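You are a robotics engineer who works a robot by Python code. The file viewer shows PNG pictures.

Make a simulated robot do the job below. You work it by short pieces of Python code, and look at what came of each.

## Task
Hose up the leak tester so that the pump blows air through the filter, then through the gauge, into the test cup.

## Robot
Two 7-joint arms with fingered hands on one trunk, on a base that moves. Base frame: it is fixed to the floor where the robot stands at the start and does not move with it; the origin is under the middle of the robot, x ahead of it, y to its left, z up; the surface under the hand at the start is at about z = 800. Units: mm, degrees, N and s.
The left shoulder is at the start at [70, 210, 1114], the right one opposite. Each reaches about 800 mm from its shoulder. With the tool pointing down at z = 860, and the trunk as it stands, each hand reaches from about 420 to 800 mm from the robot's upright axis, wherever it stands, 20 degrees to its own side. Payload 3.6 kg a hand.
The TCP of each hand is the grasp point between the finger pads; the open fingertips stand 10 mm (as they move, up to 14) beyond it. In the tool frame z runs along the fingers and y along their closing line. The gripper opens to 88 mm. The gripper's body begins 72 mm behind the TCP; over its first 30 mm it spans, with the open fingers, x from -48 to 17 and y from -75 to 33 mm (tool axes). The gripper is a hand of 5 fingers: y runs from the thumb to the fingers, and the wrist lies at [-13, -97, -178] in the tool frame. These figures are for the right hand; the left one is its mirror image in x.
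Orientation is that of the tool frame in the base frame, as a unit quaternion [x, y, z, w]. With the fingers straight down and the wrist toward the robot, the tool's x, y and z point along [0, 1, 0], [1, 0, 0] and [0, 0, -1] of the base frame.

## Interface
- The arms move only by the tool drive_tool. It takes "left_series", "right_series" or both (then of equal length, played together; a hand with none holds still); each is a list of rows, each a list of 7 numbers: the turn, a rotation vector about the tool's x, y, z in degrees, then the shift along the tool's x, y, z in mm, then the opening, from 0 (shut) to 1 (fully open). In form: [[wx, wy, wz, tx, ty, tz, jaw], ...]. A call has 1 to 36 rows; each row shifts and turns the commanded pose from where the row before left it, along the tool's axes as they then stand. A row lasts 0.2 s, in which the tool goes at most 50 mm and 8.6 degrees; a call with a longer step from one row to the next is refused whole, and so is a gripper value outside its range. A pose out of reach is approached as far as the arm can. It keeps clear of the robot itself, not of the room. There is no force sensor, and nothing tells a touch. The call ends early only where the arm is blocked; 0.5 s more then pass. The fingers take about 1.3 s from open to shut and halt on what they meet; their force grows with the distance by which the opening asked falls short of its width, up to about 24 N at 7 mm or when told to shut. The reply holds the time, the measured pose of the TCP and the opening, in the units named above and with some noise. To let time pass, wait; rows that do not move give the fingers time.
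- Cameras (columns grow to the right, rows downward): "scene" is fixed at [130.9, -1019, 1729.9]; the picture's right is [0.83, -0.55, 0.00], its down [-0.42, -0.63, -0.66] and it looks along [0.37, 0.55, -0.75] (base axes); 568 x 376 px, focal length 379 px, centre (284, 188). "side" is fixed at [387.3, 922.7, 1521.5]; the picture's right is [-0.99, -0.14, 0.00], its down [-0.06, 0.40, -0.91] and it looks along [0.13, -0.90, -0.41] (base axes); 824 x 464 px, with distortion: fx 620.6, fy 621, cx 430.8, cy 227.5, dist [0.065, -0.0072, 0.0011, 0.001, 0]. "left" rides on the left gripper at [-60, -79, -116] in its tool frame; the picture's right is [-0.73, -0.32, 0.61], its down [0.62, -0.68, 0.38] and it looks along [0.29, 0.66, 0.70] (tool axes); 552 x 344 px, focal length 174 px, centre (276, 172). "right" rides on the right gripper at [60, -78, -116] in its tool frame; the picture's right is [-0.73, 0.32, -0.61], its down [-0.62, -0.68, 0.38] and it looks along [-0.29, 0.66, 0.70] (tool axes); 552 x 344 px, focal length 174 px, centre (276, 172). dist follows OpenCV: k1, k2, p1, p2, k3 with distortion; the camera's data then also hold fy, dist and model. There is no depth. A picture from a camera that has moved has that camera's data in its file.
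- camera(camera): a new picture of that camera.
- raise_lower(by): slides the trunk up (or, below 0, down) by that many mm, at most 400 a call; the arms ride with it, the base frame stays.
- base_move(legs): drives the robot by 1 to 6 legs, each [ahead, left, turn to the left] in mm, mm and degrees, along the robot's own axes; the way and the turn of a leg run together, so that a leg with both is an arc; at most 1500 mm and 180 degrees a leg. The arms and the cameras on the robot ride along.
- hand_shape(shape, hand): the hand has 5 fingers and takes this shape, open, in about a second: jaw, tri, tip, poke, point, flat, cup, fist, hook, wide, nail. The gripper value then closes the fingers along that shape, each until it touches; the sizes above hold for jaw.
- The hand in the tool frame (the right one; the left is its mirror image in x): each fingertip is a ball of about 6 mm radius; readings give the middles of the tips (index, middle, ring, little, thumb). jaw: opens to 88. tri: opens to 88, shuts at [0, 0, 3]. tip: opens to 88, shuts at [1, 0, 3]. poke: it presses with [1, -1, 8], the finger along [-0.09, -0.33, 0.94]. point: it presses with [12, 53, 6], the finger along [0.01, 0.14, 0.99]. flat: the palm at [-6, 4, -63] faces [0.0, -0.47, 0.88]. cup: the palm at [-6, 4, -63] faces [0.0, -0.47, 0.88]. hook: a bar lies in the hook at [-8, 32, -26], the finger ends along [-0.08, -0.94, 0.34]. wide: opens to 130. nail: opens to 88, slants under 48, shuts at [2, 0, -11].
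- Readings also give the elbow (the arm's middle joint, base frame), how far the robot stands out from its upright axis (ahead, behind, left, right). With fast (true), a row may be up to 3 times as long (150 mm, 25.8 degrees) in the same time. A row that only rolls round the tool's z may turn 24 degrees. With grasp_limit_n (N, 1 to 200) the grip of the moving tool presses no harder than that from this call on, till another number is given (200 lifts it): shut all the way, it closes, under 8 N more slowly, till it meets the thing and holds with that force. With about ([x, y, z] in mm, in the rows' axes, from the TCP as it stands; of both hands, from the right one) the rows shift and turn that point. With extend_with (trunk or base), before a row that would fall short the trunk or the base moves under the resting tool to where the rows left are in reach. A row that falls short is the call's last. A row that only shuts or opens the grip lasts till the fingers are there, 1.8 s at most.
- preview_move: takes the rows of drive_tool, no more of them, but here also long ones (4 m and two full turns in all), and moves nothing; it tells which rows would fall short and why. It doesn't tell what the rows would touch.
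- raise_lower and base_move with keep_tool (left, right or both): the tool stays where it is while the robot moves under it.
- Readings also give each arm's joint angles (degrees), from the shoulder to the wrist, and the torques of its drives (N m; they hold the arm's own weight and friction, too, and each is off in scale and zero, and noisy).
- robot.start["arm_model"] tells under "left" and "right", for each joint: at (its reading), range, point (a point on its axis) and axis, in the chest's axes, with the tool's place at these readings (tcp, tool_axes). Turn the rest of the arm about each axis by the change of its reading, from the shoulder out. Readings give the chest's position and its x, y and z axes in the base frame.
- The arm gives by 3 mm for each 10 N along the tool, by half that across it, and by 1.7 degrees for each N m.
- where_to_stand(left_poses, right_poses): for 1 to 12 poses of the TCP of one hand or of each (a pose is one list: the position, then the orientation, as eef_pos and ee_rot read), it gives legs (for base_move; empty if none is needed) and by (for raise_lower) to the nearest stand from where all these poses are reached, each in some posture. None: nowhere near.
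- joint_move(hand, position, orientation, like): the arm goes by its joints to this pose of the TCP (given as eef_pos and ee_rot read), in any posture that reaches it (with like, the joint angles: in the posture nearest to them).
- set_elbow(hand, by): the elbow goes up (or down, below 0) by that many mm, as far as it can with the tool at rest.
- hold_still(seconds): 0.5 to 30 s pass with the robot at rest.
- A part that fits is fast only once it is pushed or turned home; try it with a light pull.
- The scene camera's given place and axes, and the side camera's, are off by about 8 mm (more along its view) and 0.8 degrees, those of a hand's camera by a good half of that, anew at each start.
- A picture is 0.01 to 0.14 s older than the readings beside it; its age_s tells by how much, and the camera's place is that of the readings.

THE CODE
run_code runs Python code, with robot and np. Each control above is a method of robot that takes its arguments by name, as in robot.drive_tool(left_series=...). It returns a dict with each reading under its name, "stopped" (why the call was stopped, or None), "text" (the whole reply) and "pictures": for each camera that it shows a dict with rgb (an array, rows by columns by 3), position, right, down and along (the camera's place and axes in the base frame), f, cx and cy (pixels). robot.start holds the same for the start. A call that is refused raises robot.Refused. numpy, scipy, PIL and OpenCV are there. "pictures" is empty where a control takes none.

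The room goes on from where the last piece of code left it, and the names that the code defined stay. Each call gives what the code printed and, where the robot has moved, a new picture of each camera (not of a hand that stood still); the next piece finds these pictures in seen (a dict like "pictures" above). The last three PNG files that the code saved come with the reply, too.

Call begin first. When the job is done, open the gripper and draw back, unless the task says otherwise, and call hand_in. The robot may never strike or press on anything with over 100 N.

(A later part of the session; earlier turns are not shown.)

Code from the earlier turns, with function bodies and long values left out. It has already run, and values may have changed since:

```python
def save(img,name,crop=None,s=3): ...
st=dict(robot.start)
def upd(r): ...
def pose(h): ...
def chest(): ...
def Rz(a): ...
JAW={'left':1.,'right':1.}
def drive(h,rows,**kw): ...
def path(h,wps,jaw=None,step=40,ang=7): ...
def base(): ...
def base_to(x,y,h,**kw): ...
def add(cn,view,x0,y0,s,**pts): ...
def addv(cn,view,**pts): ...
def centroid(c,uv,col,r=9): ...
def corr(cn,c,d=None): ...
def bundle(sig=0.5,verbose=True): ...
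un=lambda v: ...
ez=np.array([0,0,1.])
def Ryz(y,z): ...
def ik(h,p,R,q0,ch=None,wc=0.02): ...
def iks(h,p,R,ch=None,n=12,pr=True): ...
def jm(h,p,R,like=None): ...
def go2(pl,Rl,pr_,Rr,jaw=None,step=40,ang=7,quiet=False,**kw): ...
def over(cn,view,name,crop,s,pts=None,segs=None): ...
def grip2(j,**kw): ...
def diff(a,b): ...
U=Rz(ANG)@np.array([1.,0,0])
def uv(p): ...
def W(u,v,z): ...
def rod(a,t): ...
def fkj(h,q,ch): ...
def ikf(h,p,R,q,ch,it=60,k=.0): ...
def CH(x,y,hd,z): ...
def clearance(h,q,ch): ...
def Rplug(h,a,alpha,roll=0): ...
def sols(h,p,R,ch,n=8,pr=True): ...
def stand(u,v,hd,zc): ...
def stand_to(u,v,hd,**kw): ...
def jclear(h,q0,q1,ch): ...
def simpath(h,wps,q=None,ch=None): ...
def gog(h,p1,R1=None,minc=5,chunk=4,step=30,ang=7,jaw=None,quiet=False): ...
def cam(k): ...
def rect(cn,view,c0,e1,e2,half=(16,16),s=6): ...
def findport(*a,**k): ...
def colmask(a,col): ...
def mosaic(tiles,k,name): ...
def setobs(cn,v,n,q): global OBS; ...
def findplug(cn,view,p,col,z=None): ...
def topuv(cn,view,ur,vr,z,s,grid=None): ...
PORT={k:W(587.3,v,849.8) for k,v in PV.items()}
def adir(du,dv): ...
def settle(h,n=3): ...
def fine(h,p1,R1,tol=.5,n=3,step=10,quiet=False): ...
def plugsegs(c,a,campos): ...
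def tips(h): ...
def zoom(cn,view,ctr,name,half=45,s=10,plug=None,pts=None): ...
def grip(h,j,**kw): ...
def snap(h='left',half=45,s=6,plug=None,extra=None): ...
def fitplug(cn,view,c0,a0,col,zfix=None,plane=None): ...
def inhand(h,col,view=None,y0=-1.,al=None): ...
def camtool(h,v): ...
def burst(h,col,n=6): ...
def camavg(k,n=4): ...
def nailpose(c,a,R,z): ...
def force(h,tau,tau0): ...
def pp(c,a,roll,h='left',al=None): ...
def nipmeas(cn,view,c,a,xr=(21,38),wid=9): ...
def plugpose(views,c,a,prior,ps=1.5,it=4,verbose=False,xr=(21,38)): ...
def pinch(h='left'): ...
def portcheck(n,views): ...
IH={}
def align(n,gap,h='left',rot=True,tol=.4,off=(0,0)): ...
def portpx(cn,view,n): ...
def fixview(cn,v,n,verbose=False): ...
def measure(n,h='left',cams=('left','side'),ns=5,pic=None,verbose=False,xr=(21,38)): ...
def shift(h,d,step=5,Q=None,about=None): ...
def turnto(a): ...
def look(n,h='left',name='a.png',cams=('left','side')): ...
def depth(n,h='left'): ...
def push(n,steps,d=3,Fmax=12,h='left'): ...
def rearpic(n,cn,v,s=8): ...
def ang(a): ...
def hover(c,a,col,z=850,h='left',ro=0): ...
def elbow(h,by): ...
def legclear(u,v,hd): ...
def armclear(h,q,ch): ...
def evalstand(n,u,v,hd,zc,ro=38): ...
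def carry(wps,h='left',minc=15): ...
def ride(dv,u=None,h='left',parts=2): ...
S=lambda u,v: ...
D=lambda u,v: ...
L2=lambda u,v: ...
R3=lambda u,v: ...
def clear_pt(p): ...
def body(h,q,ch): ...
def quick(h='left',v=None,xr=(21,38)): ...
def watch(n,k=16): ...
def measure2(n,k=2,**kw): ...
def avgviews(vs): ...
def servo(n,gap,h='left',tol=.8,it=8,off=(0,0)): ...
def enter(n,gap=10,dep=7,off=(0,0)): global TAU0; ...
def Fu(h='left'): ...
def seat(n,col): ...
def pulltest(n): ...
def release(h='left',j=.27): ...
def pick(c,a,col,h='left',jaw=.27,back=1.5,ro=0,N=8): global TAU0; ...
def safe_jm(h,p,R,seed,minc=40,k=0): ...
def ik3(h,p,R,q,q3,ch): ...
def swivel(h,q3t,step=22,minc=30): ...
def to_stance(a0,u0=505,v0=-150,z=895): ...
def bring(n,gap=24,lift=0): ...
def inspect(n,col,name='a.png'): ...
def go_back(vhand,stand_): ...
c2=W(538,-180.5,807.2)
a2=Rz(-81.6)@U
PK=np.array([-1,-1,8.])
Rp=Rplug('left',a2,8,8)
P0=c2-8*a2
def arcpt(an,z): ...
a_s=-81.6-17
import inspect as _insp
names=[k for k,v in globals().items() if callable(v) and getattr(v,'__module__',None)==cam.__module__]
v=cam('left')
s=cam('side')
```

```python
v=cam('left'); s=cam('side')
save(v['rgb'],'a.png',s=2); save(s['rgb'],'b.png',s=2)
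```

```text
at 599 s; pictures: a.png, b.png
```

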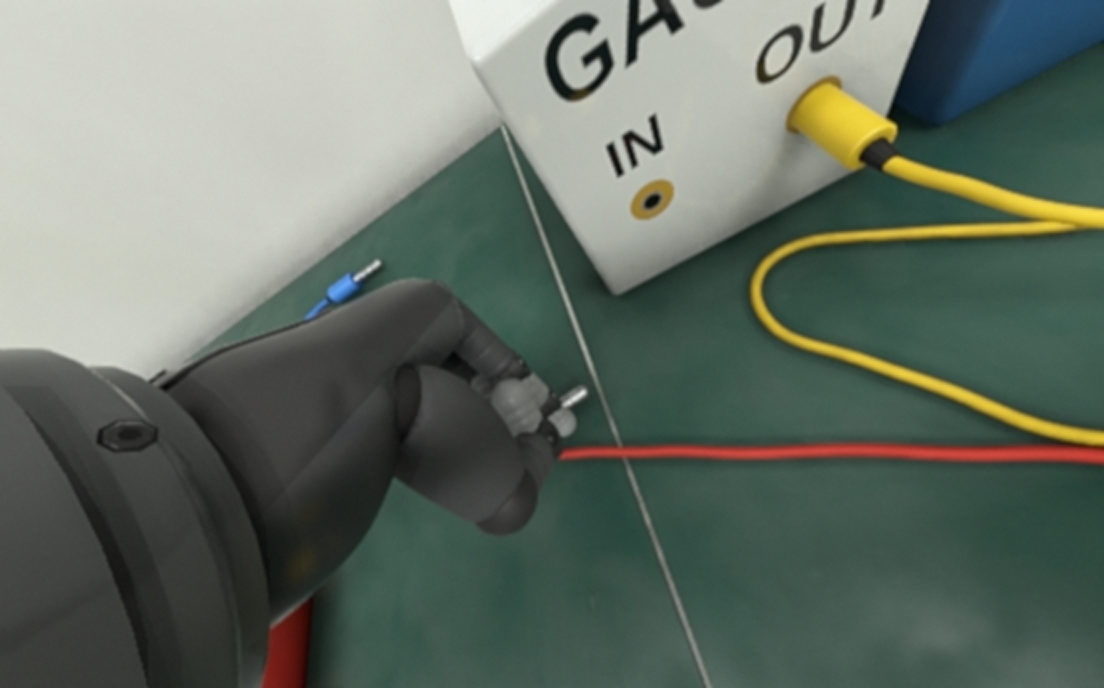

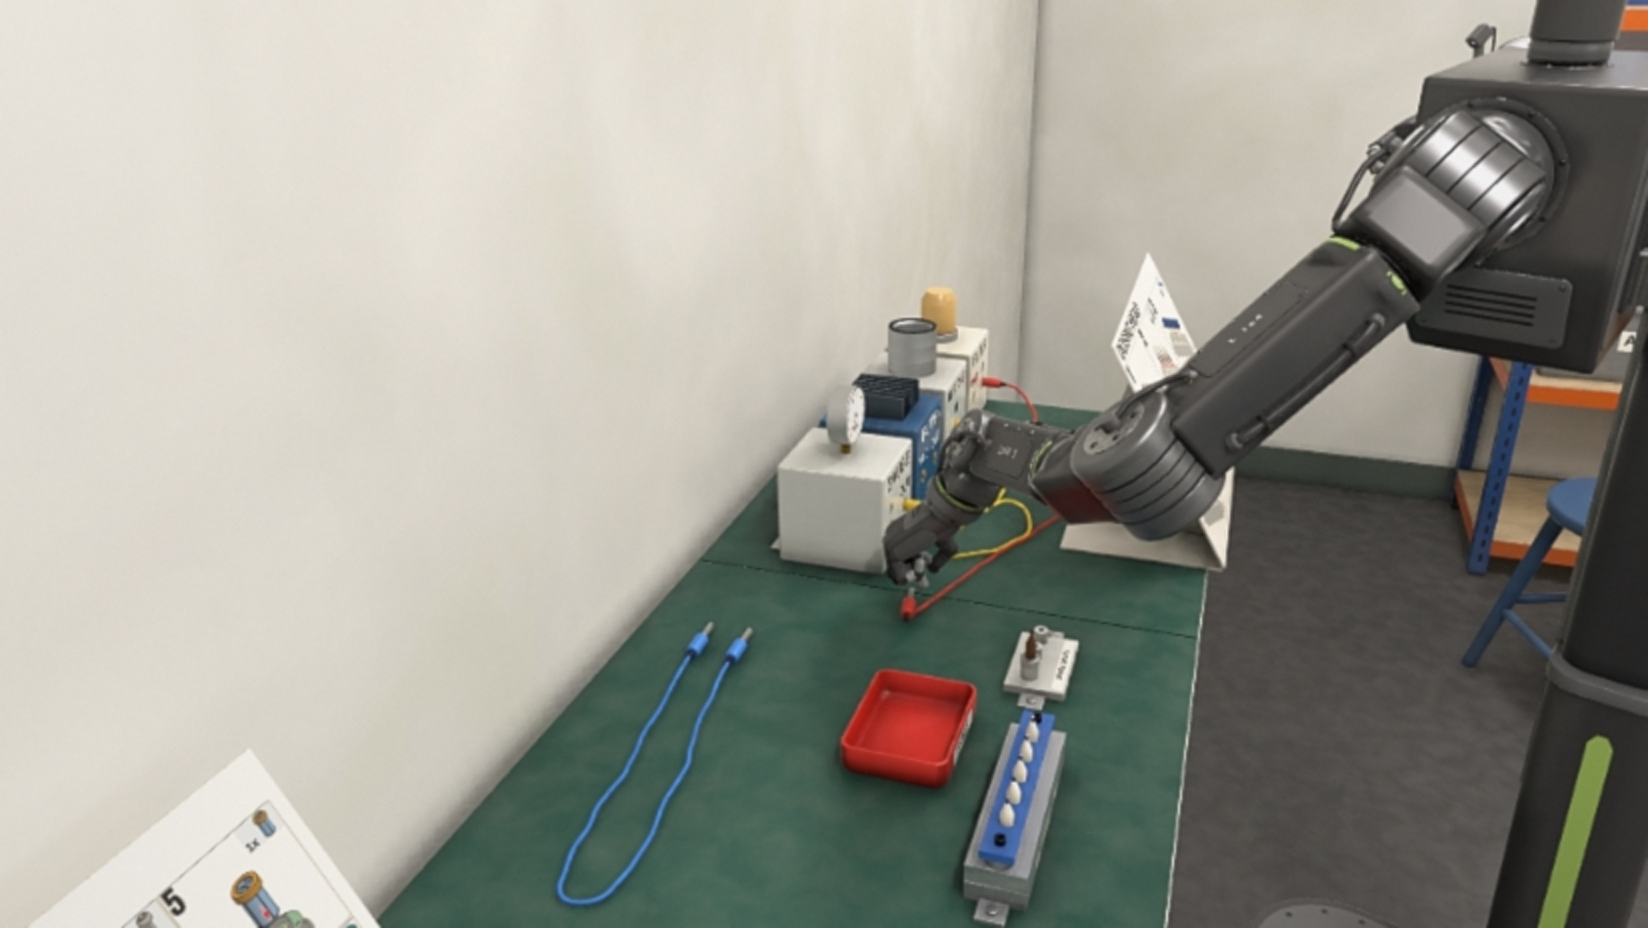

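```python
T=[]
def sidez(ctr,half=40,s=6): return zoom('side',cam('side'),ctr,None,half,s)[0]
ctr=W(545,-195,810)
T.append(sidez(ctr))
TAU0=np.array(st['left_joint torques'])
fine('left',arcpt(a_s,810),Rp,n=2,step=5,tol=.8)
print(uv(pose('left')[0]),force('left',st['left_joint torques'],TAU0))
T.append(sidez(ctr))
for an in (-85,-72):
    drive('left',path('left',[(arcpt(an,809.5),Rp)],None,4));upd(robot.hold_still(seconds=.5))
    print(uv(pose('left')[0]),force('left',st['left_joint torques'],TAU0),clearance('left',st['left_joint angles'],chest()))
    T.append(sidez(ctr))
mosaic(T,2,'a.png')
```

```text
left at [ 531.2 -212.5  813.1] err [-0.5  0.1  0.4] 0.28 it 1 q [32.0, 40.0, -59.0, 81.0, 22.0, -56.0, 80.0] (39, 'knuckle', 'table')
[ 531.2 -212.5  813.1] [ 0.1 -0.2 -0.3]
[ 543.5 -213.7  812.6] [ 0.  -0.2 -0.3] (39, 'knuckle', 'table')
[ 550.4 -210.6  813. ] [ 0.  -0.3 -0.4] (38, 'knuckle', 'table')
at 606 s; pictures: scene, left, side, a.png
```

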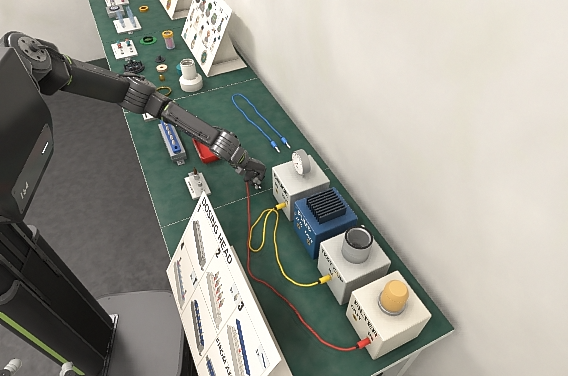

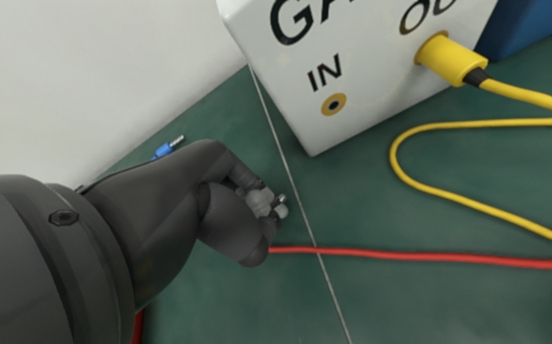

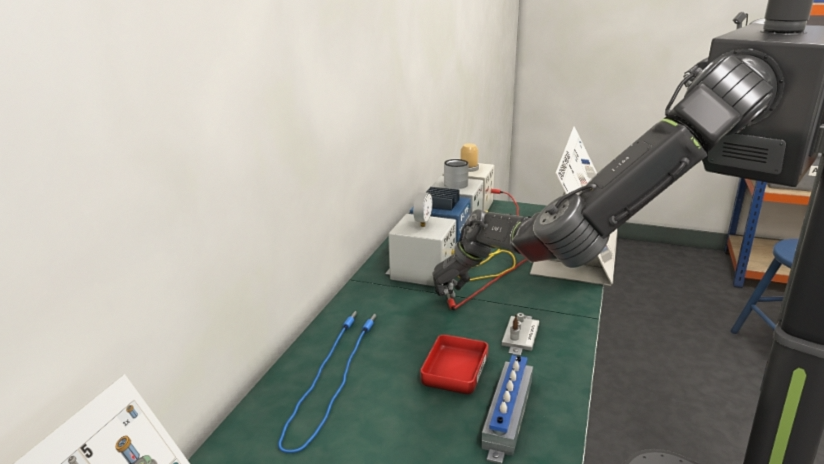

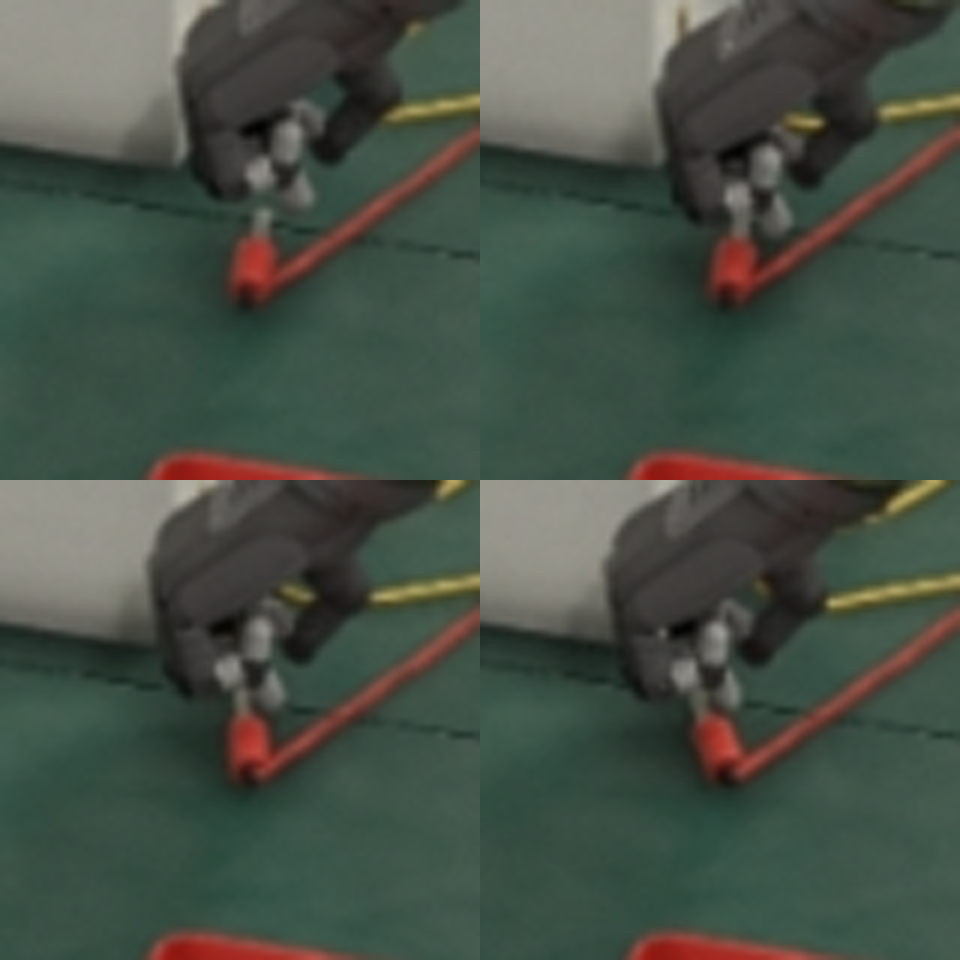

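```python
T=[]
for an in (-60,-50,-42):
    drive('left',path('left',[(arcpt(an,809.5),Rp)],None,4));upd(robot.hold_still(seconds=.5))
    print(uv(pose('left')[0]),force('left',st['left_joint torques'],TAU0),clearance('left',st['left_joint angles'],chest()))
    T.append(sidez(ctr))
shift('left',-4*(Rz(45)@U),step=4)
shift('left',45*ez,step=10);upd(robot.hold_still(seconds=.5))
T.append(sidez(ctr))
mosaic(T,2,'a.png')
```

```text
[ 558.8 -207.2  810.8] [-0.  -0.2 -0. ] (37, 'knuckle', 'table')
[ 565.7 -203.   813.2] [-0.2 -0.1  0.4] (39, 'knuckle', 'table')
[ 566.7 -199.   811.4] [ 0.2 -0.2 -0.3] (38, 'knuckle', 'table')
at 613 s; pictures: scene, left, side, a.png
```

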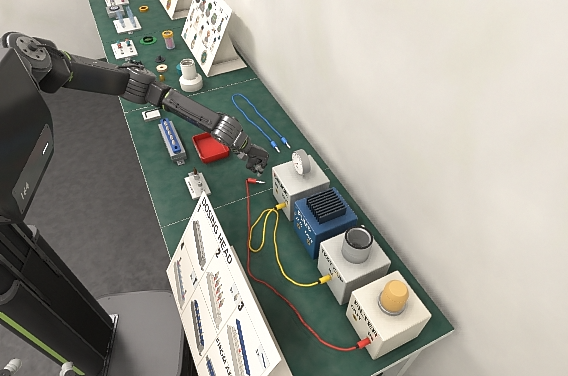

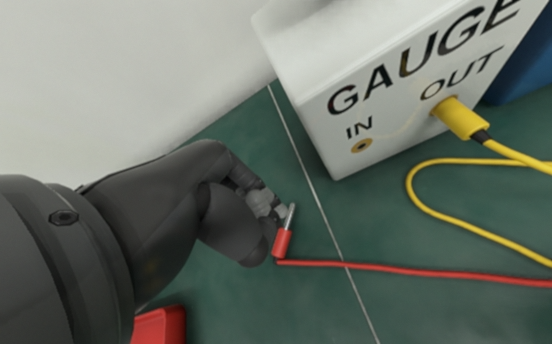

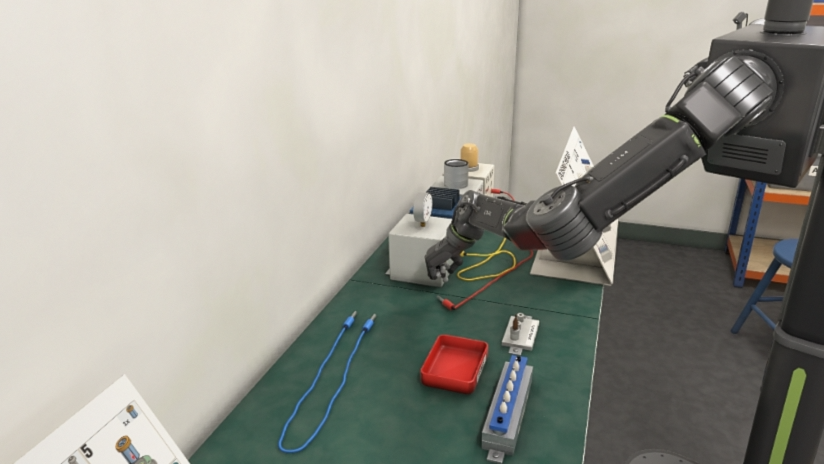

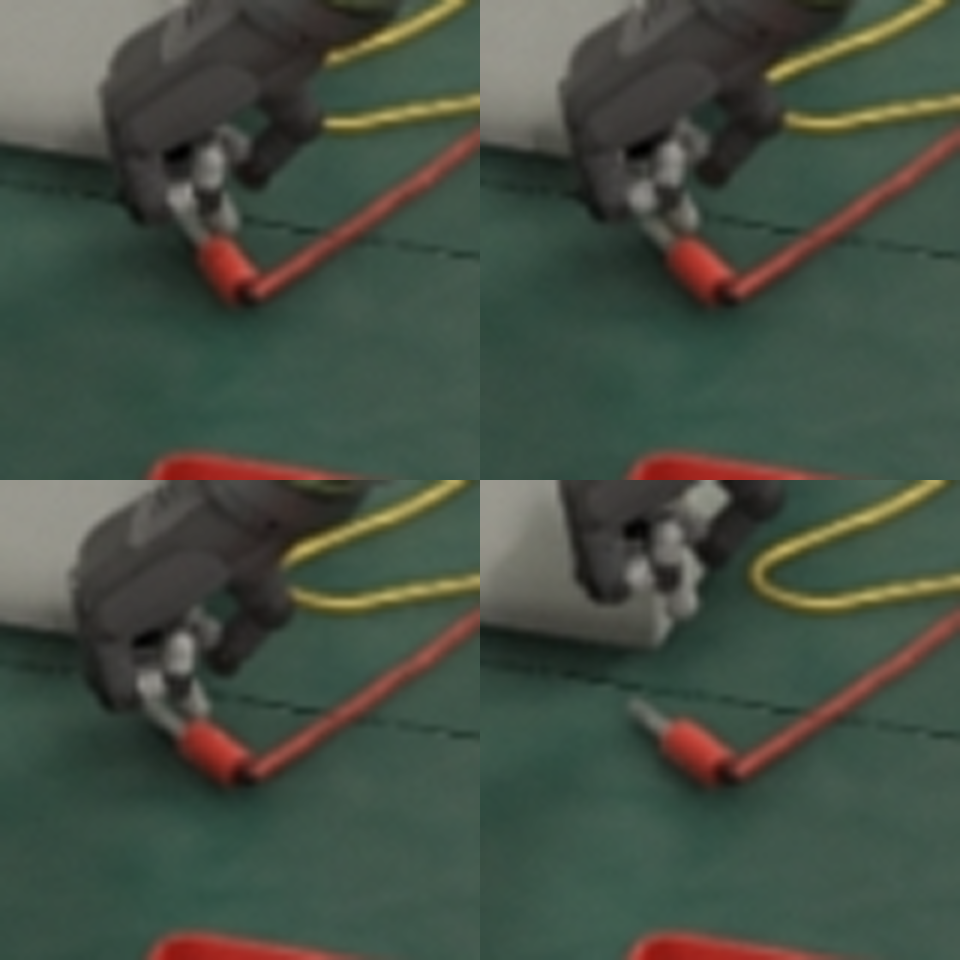

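```python
v=cam('left')
r=fitplug('left',v,W(552,-172,807.2),Rz(-32)@U,'r',807.2);print(uv(r[0]),ang(r[1]),r[2])
c2,a2=r[0],r[1]
im=topuv('left',v,(470,640),(-280,-110),805,4,20);save(im,'a.png',s=1)
```

```text
[ 547.  -175.3  807.2] -30.641411596058227 32.75
at 613 s; pictures: a.png
```

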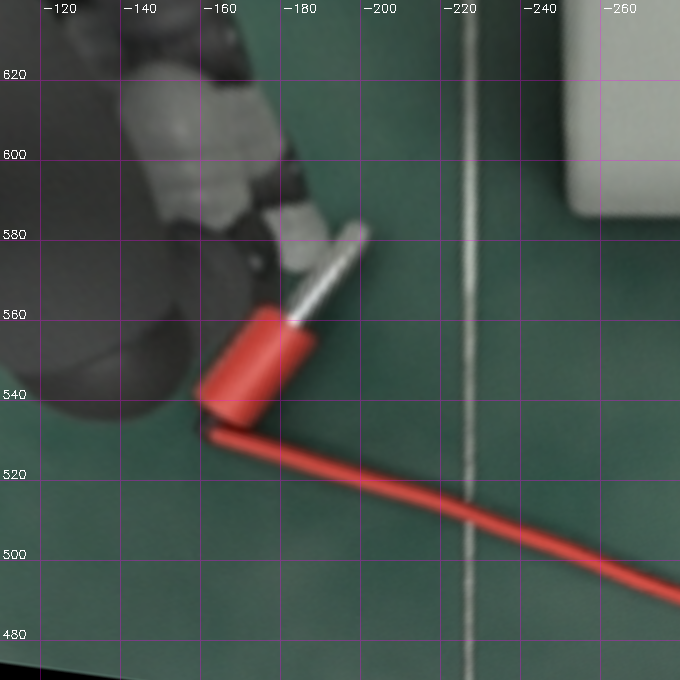

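```python
c2=W(549,-174,807.2);a2=Rz(-36)@U
print(np.round(st['left_joint angles']),uv(pose('left')[0]))
for S_ in [(-70,-480,-30),(-80,-460,-35),(-100,-450,-40),(-60,-420,-30)]:
    ch=stand(*S_,1309)
    for z in (855,807):
        p,R=pp(np.r_[c2[:2],z],a2,0)
        out=[]
        for q3 in(-30,-45,-60,-80):
            q,e,m=ik3('left',p,R,np.array([20,60,q3,70,60,-50,100.]),q3,ch)
            out.append((q.round().astype(int).tolist(),round(e,1),round(m),clearance('left',q,ch)))
        print(S_,z)
        for o in out: print('   ',o)
```

```text
[ 37.  43. -59.  82.  29. -58.  74.] [ 564.5 -201.6  855.1]
(-70, -480, -30) 855
    ([-4, 69, -30, 86, 21, -57, 123], np.float64(0.0), 24, (68, 'knuckle', 'table'))
    ([6, 73, -45, 86, 23, -55, 129], np.float64(0.0), 26, (68, 'knuckle', 'table'))
    ([17, 75, -60, 86, 24, -54, 133], np.float64(0.0), 27, (68, 'knuckle', 'table'))
    ([33, 77, -80, 86, 26, -52, 138], np.float64(0.0), 29, (68, 'knuckle', 'table'))
(-70, -480, -30) 807
    ([-1, 60, -30, 76, 15, -53, 119], np.float64(0.0), 28, (20, 'knuckle', 'table'))
    ([7, 64, -45, 76, 18, -51, 127], np.float64(0.0), 30, (20, 'knuckle', 'table'))
    ([16, 67, -60, 76, 20, -50, 133], np.float64(0.0), 31, (20, 'knuckle', 'table'))
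    ([30, 69, -80, 76, 22, -48, 140], np.float64(0.0), 32, (20, 'knuckle', 'table'))
(-80, -460, -35) 855
    ([-9, 73, -30, 87, 23, -56, 130], np.float64(0.0), 25, (68, 'knuckle', 'table'))
    ([1, 77, -45, 87, 24, -54, 135], np.float64(0.0), 27, (68, 'knuckle', 'table'))
    ([13, 79, -60, 87, 25, -53, 139], np.float64(0.0), 28, (68, 'knuckle', 'table'))
    ([30, 80, -80, 87, 26, -51, 143], np.float64(0.0), 29, (68, 'knuckle', 'table'))
(-80, -460, -35) 807
    ([-6, 63, -30, 77, 17, -53, 126], np.float64(0.0), 28, (20, 'knuckle', 'table'))
    ([3, 68, -45, 77, 19, -51, 133], np.float64(0.0), 30, (20, 'knuckle', 'table'))
    ([13, 70, -60, 77, 21, -49, 139], np.float64(0.0), 32, (20, 'knuckle', 'table'))
    ([27, 72, -80, 77, 23, -47, 145], np.float64(0.0), 27, (20, 'knuckle', 'table'))
(-100, -450, -40) 855
    ([-14, 77, -30, 85, 26, -52, 135], np.float64(0.0), 29, (68, 'knuckle', 'table'))
    ([-3, 80, -45, 85, 27, -50, 140], np.float64(0.0), 31, (68, 'knuckle', 'table'))
    ([10, 81, -60, 85, 28, -49, 143], np.float64(0.0), 29, (68, 'knuckle', 'table'))
    ([27, 82, -80, 85, 29, -48, 146], np.float64(0.0), 26, (68, 'knuckle', 'table'))
(-100, -450, -40) 807
    ([-9, 66, -30, 74, 20, -50, 130], np.float64(0.0), 31, (20, 'knuckle', 'table'))
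    ([-1, 70, -45, 74, 22, -48, 137], np.float64(0.0), 33, (20, 'knuckle', 'table'))
    ([9, 73, -60, 74, 24, -46, 142], np.float64(0.0), 30, (20, 'knuckle', 'table'))
    ([24, 74, -80, 74, 26, -44, 148], np.float64(0.0), 24, (20, 'knuckle', 'table'))
(-60, -420, -30) 855
    ([0, 62, -30, 92, 16, -68, 122], np.float64(0.0), 13, (68, 'knuckle', 'table'))
    ([9, 67, -45, 92, 19, -66, 129], np.float64(0.0), 15, (68, 'knuckle', 'table'))
    ([20, 70, -60, 92, 22, -64, 135], np.float64(0.0), 17, (68, 'knuckle', 'table'))
    ([35, 72, -80, 92, 24, -62, 140], np.float64(0.0), 19, (68, 'knuckle', 'table'))
(-60, -420, -30) 807
    ([1, 54, -30, 82, 10, -62, 120], np.float64(0.0), 19, (20, 'knuckle', 'table'))
    ([9, 60, -45, 82, 14, -61, 129], np.float64(0.0), 20, (20, 'knuckle', 'table'))
    ([18, 63, -60, 82, 17, -59, 135], np.float64(0.0), 22, (20, 'knuckle', 'table'))
    ([32, 65, -80, 82, 21, -57, 142], np.float64(0.0), 24, (20, 'knuckle', 'table'))
at 613 s; pictures: none, as the robot has not moved
```

```python
ok=gog('left',*pp(W(535,-165,890),Rz(-75)@U,0),minc=15)
if ok:
    upd(robot.hand_shape(shape='nail',hand='left'));grip('left',.27)
    print(st['left_opening'])
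    stand_to(-65,-400,-27,keep_tool='left');print(np.round(st['left_joint angles']),uv(np.array(st['left_elbow'])),st['chest position'])
    ok=gog('left',*pp(W(540,-170,885),Rz(-50)@U,0),minc=15)
    stand_to(-70,-470,-30,keep_tool='left');print(np.round(st['left_joint angles']),uv(np.array(st['left_elbow'])),st['chest position'])
    r=hover(c2,a2,'r',855)
```

```text
left uv [ 536.4 -164.6  879.6] err [1.2 1.2 0.7] q [27.0, 52.0, -54.0, 99.0, 15.0, -61.0, 93.0] (106, 'knuckle', 'table')
24.0
base [-121.7 -377.8  -36.1] None
stand [ -62.1 -392.     0. ] -27.2
[  9.  80. -50. 100.  17. -36. 107.] [ 261.2   12.9 1239.6] [-120.4, -380.7, 1310.2]
left uv [ 539.9 -171.1  875.2] err [-0.6 -0.4  1.3] q [12.0, 70.0, -46.0, 100.0, 18.0, -62.0, 120.0] (99, 'palm', 'box')
base [-145.5 -458.8  -38.7] None
stand [ -73.2 -475.7    0. ] -29.8
[  2.  83. -47.  95.  21. -45. 127.] [ 265.5  -74.9 1252.4] [-140.9, -456.8, 1308.7]
left uv [ 547.6 -173.3  844.1] err [-2.1  1.2  0.2] q [6.0, 73.0, -45.0, 87.0, 23.0, -56.0, 129.0] (67, 'knuckle', 'table')
plug [ 547.6 -172.5  807.2] -36.9 len 22.0
at 628 s; pictures: scene, right, left, side, a.png
```

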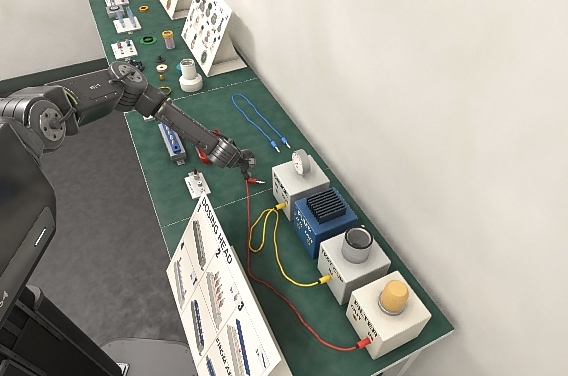

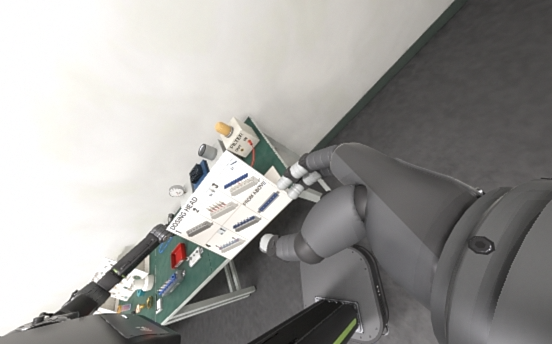

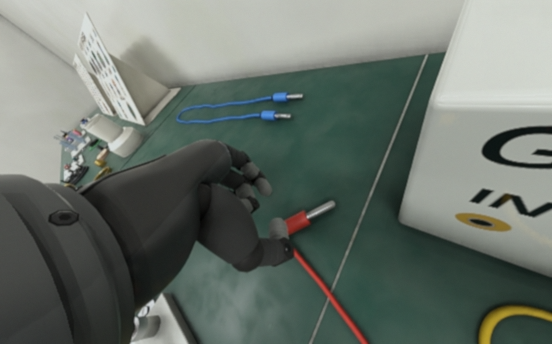

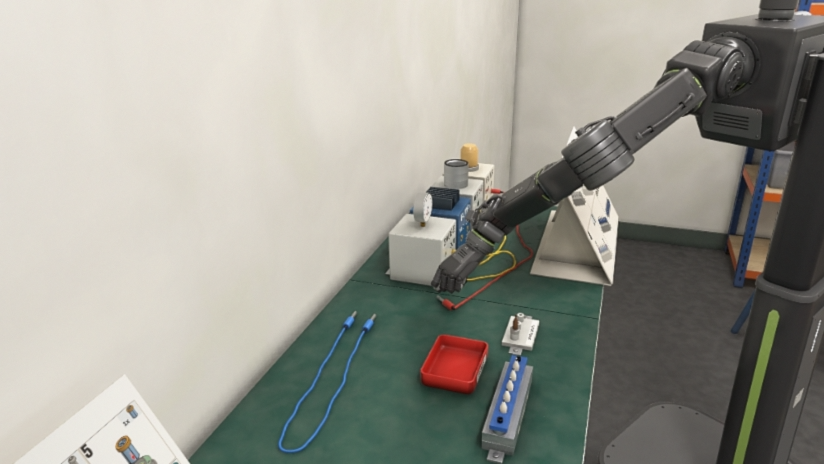

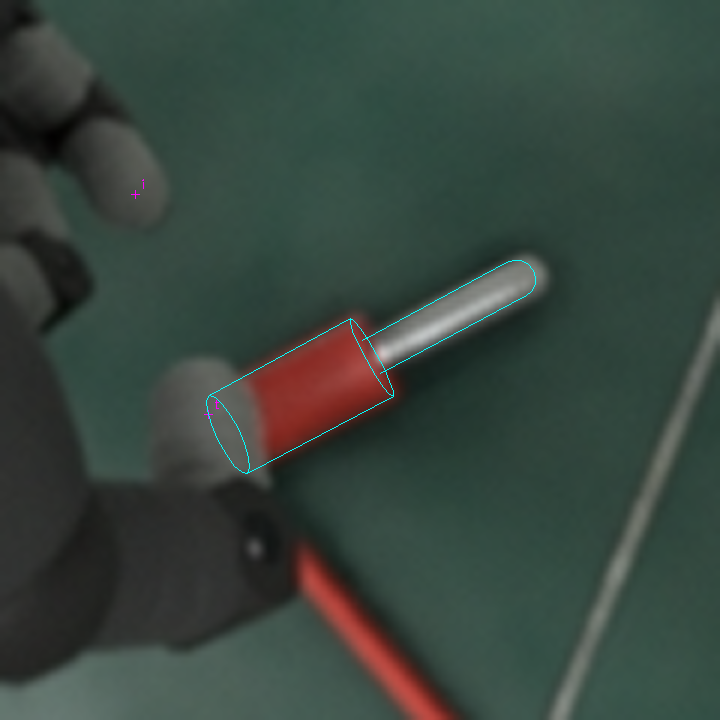

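```python
print(pick(*r,'r',N=12,back=1.0))
```

```text
left at [ 547.1 -171.8  800.4] err [-0.4  0.7  0.5] 0.18 it 2 q [6.0, 66.0, -46.0, 78.0, 17.0, -51.0, 128.0] (24, 'knuckle', 'table')
  down [ 547.4 -170.9  809.9] [-0.  0. -0.]
  down [ 546.7 -171.2  806.9] [ 0.1 -0.  -0.1]
  down [ 546.1 -172.7  806.6] [-0.5 -0.2  0.2]
  down [ 546.6 -171.6  807.1] [ 1.9  0.3 -3.7]
6.5 [[-2.2, 8.4, -10.3], [-1.5, -14.6, -11.5]]
True
at 644 s; pictures: scene, left, side, a.png
```

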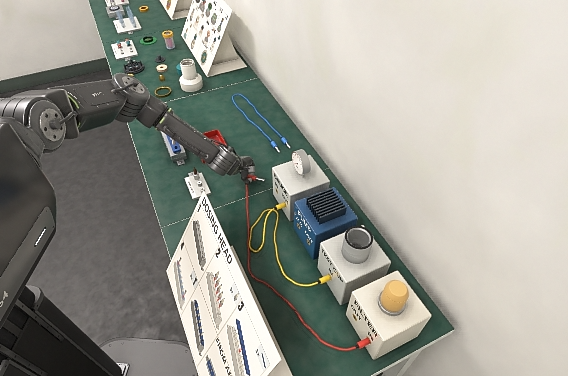

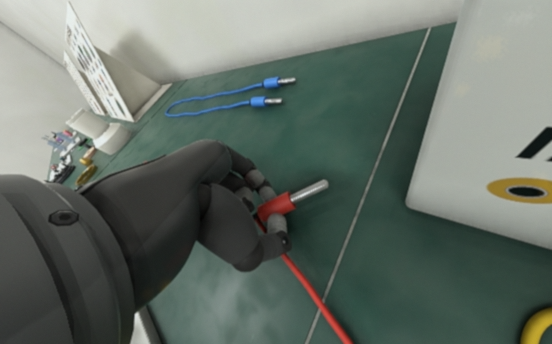

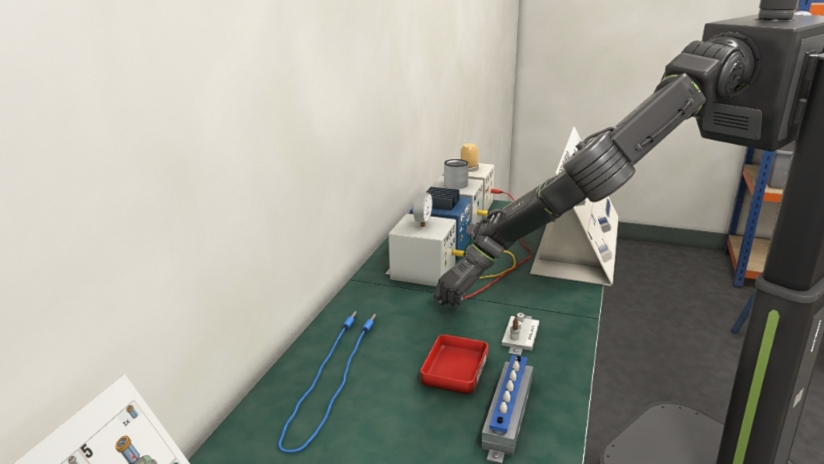

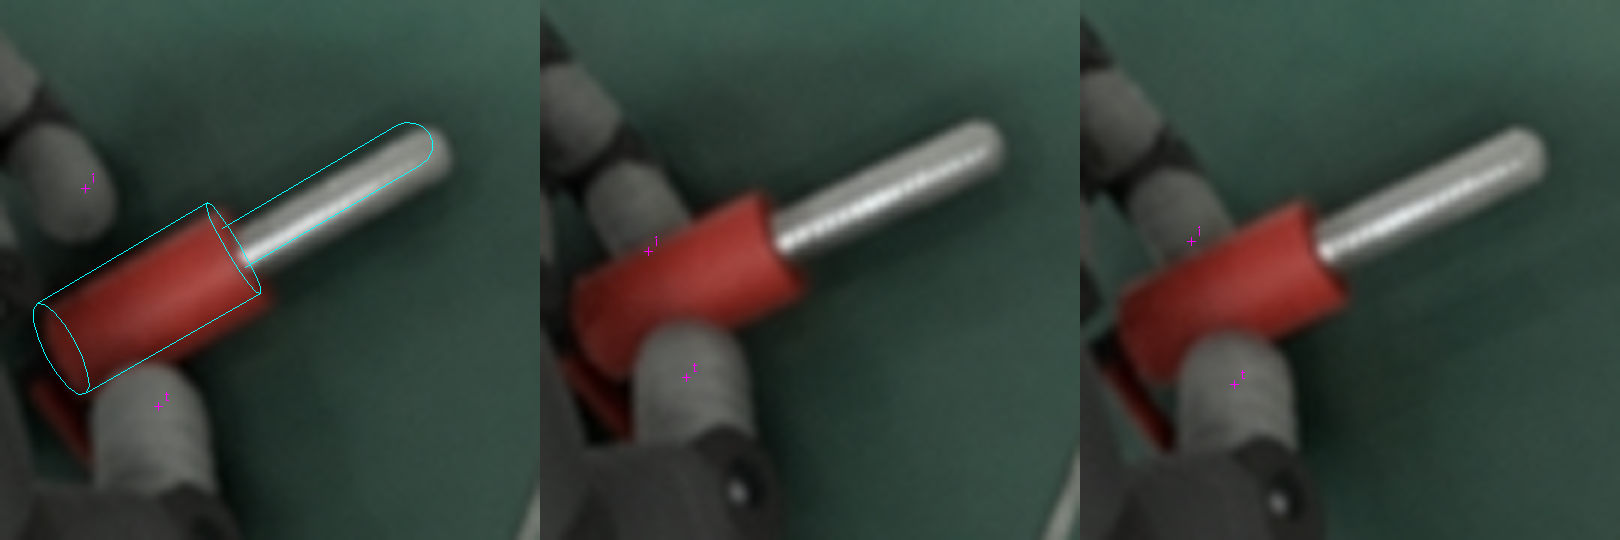

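```python
ok=carry([(W(530,-178,860),Rz(-38)@U,12),(W(515,-190,895),Rz(-40)@U,38)])
if ok:
    stand_to(-100,-470,-40,keep_tool='left');print(np.round(st['left_joint angles']),uv(np.array(st['left_elbow'])),st['chest position'])
    ok=carry([(W(520,-195,895),Rz(-5)@U,38)])
    save(snap(),'a.png',s=1)
```

```text
left uv [ 529.5 -181.5  849.7] err [ 0.3 -1.2  0.5] q [3.0, 78.0, -43.0, 89.0, 39.0, -46.0, 120.0] (71, 'knuckle', 'table')
left uv [ 512.2 -194.8  885.2] err [ 0.9  0.9 -1.1] q [4.0, 84.0, -40.0, 81.0, 93.0, -44.0, 78.0] (94, 'knuckle', 'table')
open 7.0 [[-2.2, 8.4, -10.3], [-2.3, -14.0, -10.7]]
base [-166.2 -450.5  -49. ] None
stand [ -94.9 -470.7    0. ] -40.2
[ -9.  94. -48.  76. 125. -29.  61.] [ 302.4 -128.2 1306.8] [-166.6, -447.4, 1309.5]
left uv [ 520.2 -202.4  886.5] err [ 0.  -0.5  0.2] q [-16.0, 96.0, -42.0, 85.0, 104.0, -24.0, 120.0] (92, 'knuckle', 'table')
open 7.0 [[-2.2, 8.4, -10.3], [-2.3, -14.0, -10.7]]
at 653 s; pictures: scene, right, left, side, a.png
```

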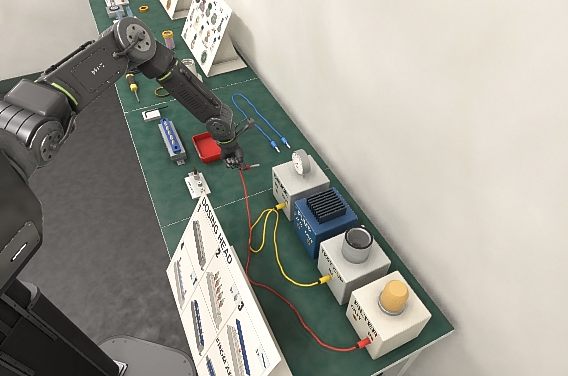

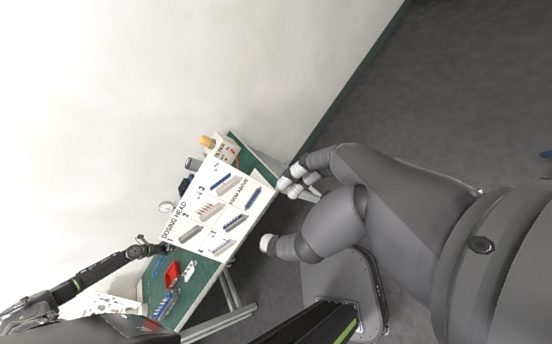

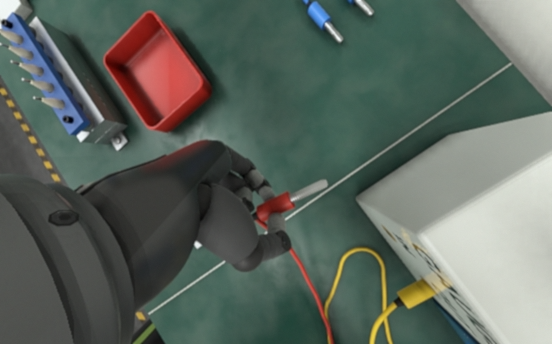

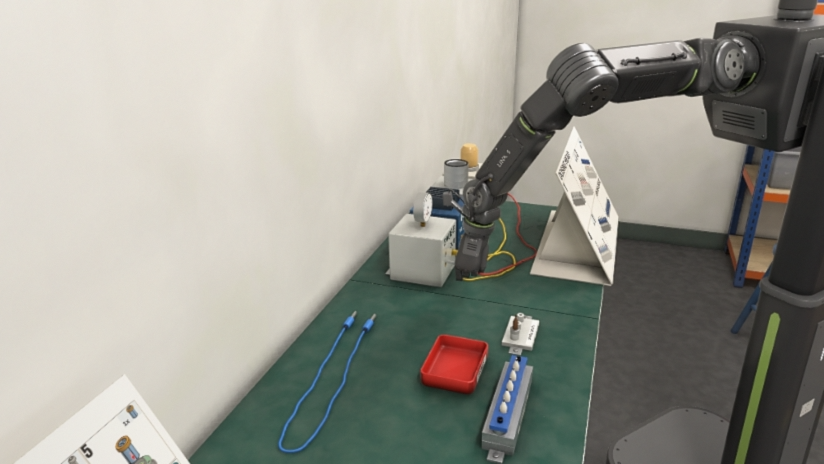

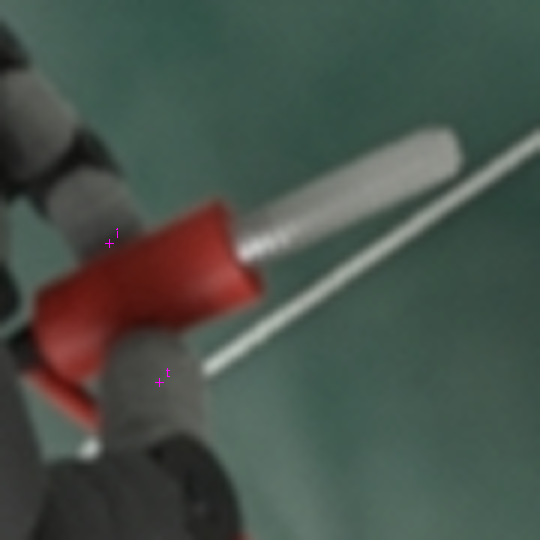

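```python
print(ride(-292,-104,parts=2))
save(seen['left']['rgb'] if False else cam('left')['rgb'],'a.png',s=2)
```

```text
ride clear (50, 'fore', 'card') leg 27
base [-196.6 -591.4  -48.8] None
[ 516.4 -349.1  887.2] 6.9
base [-214.4 -734.3  -48.9] None
[ 517.6 -498.3  886.1] 6.9
True
at 657 s; pictures: scene, right, left, side, a.png
```

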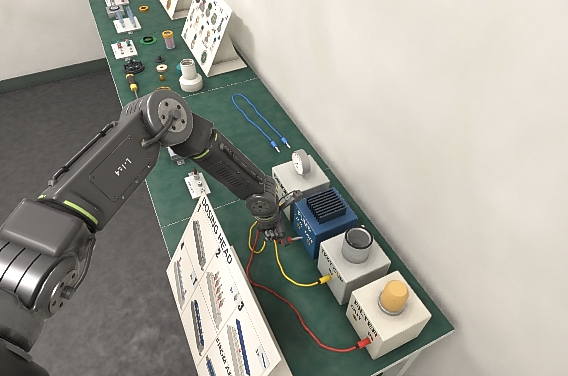

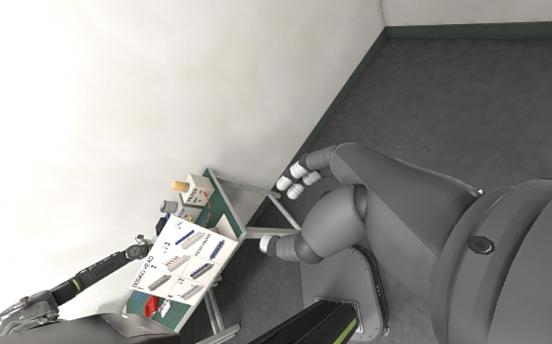

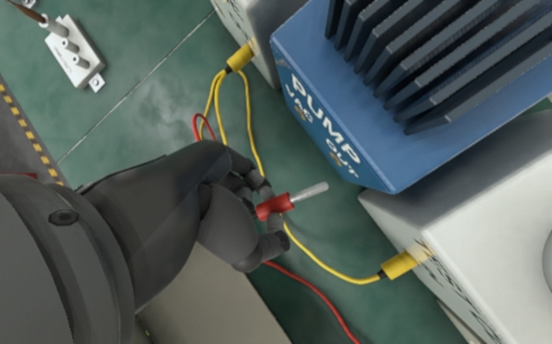

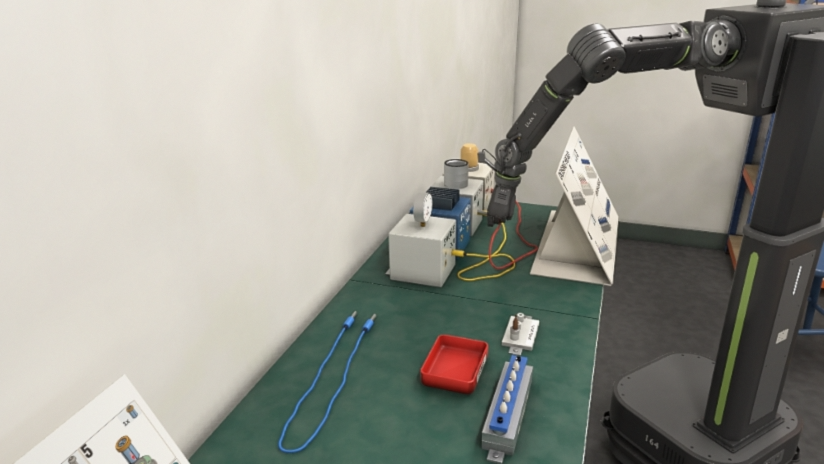

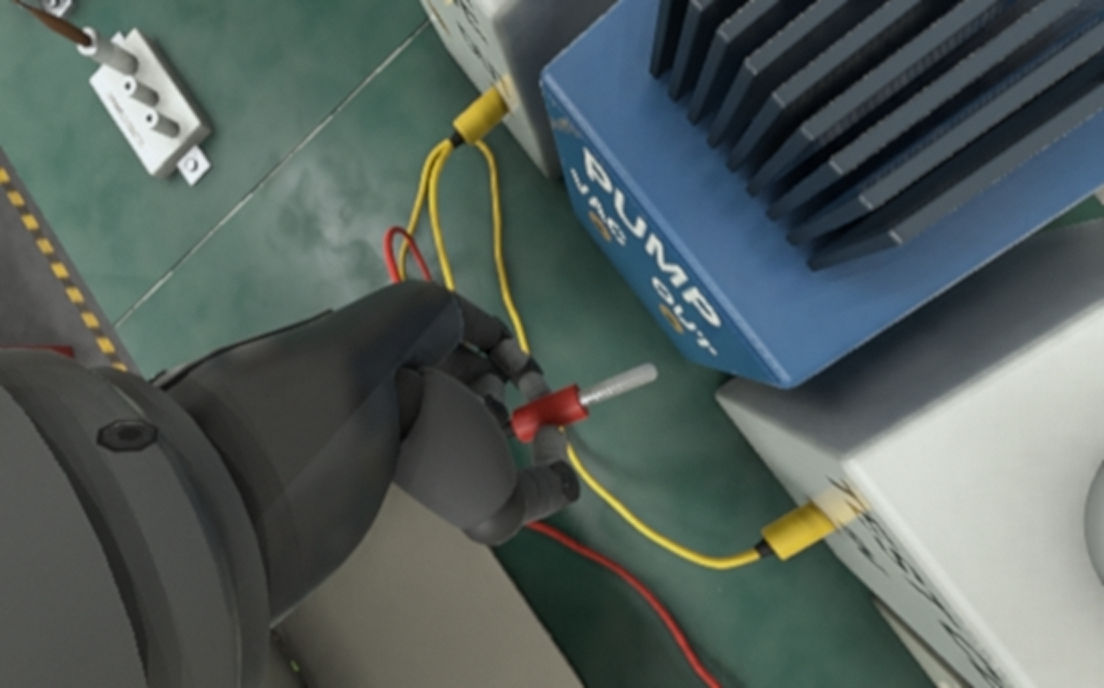

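```python
n='pOUT'
grip('left',0.,grasp_limit_n=7)
carry([(PORT[n]-68*U,U,38)],minc=10)
c,a=measure2(n,2,verbose=True,pic='a.png')
```

```text
left uv [ 520.  -501.5  839.5] err [-0.1 -0.7 -1.6] q [-14.0, 85.0, -38.0, 78.0, 90.0, -30.0, 130.0] (25, 'fore', 'card')
open 6.8 [[-3.6, 7.0, -9.7], [-1.3, -12.9, -11.3]]
  port px left [-0.41, -1.3]
  views [('left', 6, np.float64(6.2), True), ('side', 6, np.float64(6.4), False)] cost 0.8
 tip-port [-23.3  -9.6   2.3] angles [-9.4  0.3] in hand c [ -5.   -2.2 -10.5] tip [-46.6  -8.1   2.7] open 6.8 nv 2
  port px left [-0.38, -1.31]
  views [('left', 6, np.float64(6.2), True), ('side', 6, np.float64(6.4), False)] cost 0.8
 tip-port [-23.3  -9.6   2.4] angles [-9.5  0.5] in hand c [ -5.   -2.1 -10.4] tip [-46.6  -8.1   2.7] open 6.8 nv 2
at 660 s; pictures: scene, left, side, a.png
```

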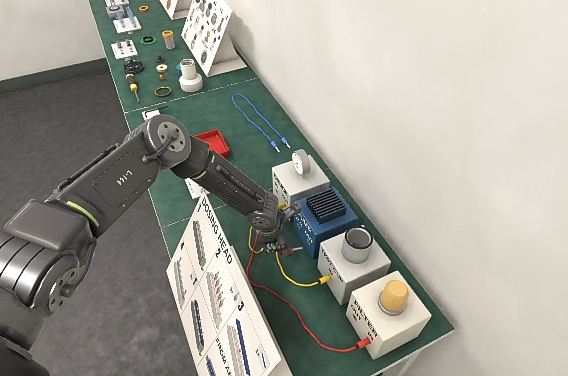

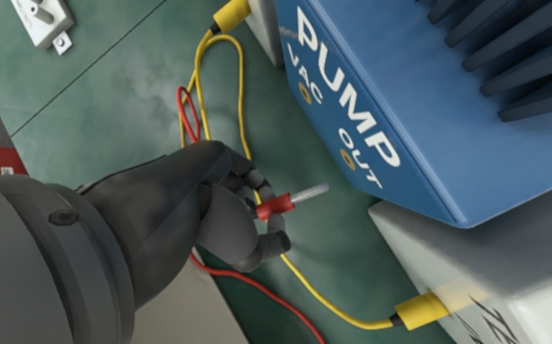

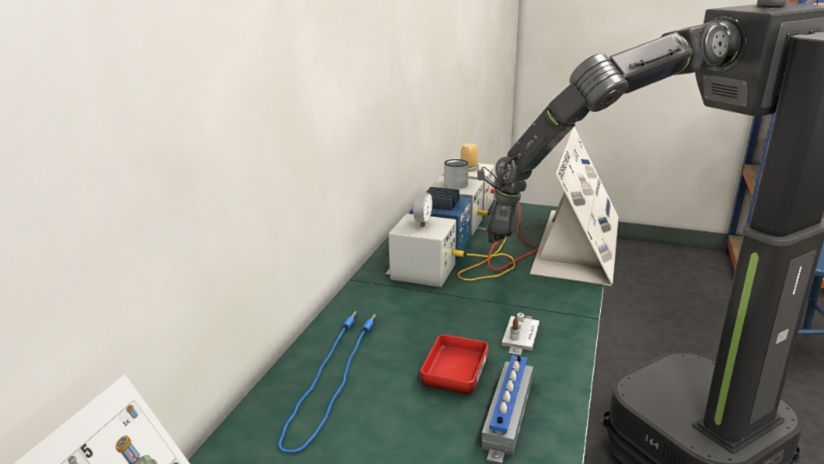

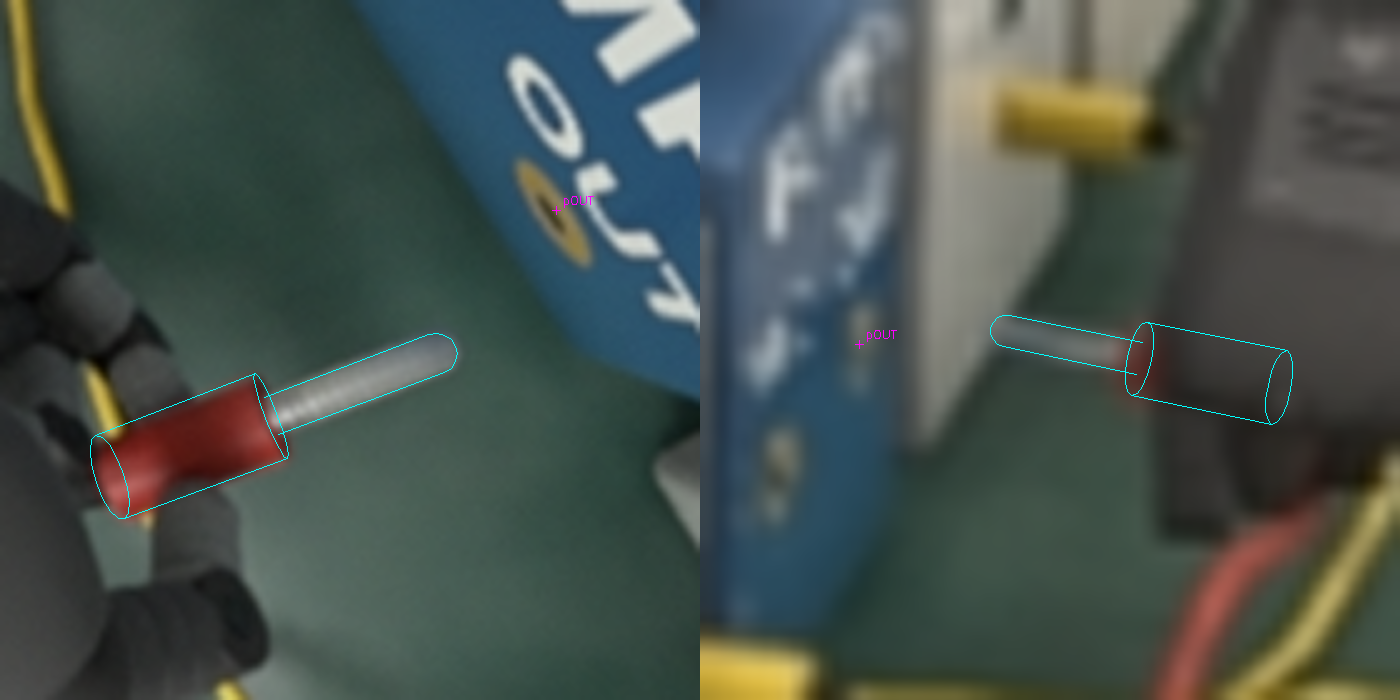

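```python
p,R=pose('left');a=R@IH['a'];R1=turnto(a)@R
for g in (24,0,-35):
    p1=PORT[n]-g*U-R1@(IH['c']+44*IH['a']);print(g,simpath('left',[(p1,R1)]))
```

```text
24 {'q': [-14.0, 85.0, -38.0, 80.0, 84.0, -31.0, 145.0], 'clear': (21, 'fore', 'card'), 'margin': 27, 'err': np.float64(0.0)}
0 {'q': [-9.0, 81.0, -36.0, 74.0, 85.0, -37.0, 138.0], 'clear': (28, 'fore', 'card'), 'margin': 34, 'err': np.float64(0.0)}
-35 {'q': [0.0, 74.0, -33.0, 63.0, 84.0, -45.0, 128.0], 'clear': (15, 'palm', 'box'), 'margin': 36, 'err': np.float64(0.1)}
at 660 s; pictures: none, as the robot has not moved
```

```python
bring(n,24)
c,a=measure2(n,2,verbose=True,pic='a.png')
```

```text
left uv [ 517.5 -499.8  842. ] err [ 0.1 -0.4  2.3] q [-14.0, 86.0, -39.0, 81.0, 85.0, -30.0, 145.0] (21, 'fore', 'card')
  port px left [1.23, 0.15]
  views [('left', 6, np.float64(6.1), True), ('side', 6, np.float64(6.6), False)] cost 0.5
 tip-port [-25.7   1.1   3.6] angles [1.1 2.6] in hand c [ -4.9  -2.5 -10.3] tip [-46.9  -8.8   1.1] open 6.8 nv 2
  port px left [1.17, 0.13]
  views [('left', 6, np.float64(6.1), True), ('side', 6, np.float64(6.6), False)] cost 0.5
 tip-port [-25.7   1.    3.6] angles [1.  2.6] in hand c [ -4.9  -2.4 -10.3] tip [-46.9  -8.8   1.1] open 6.8 nv 2
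at 662 s; pictures: scene, left, side, a.png
```

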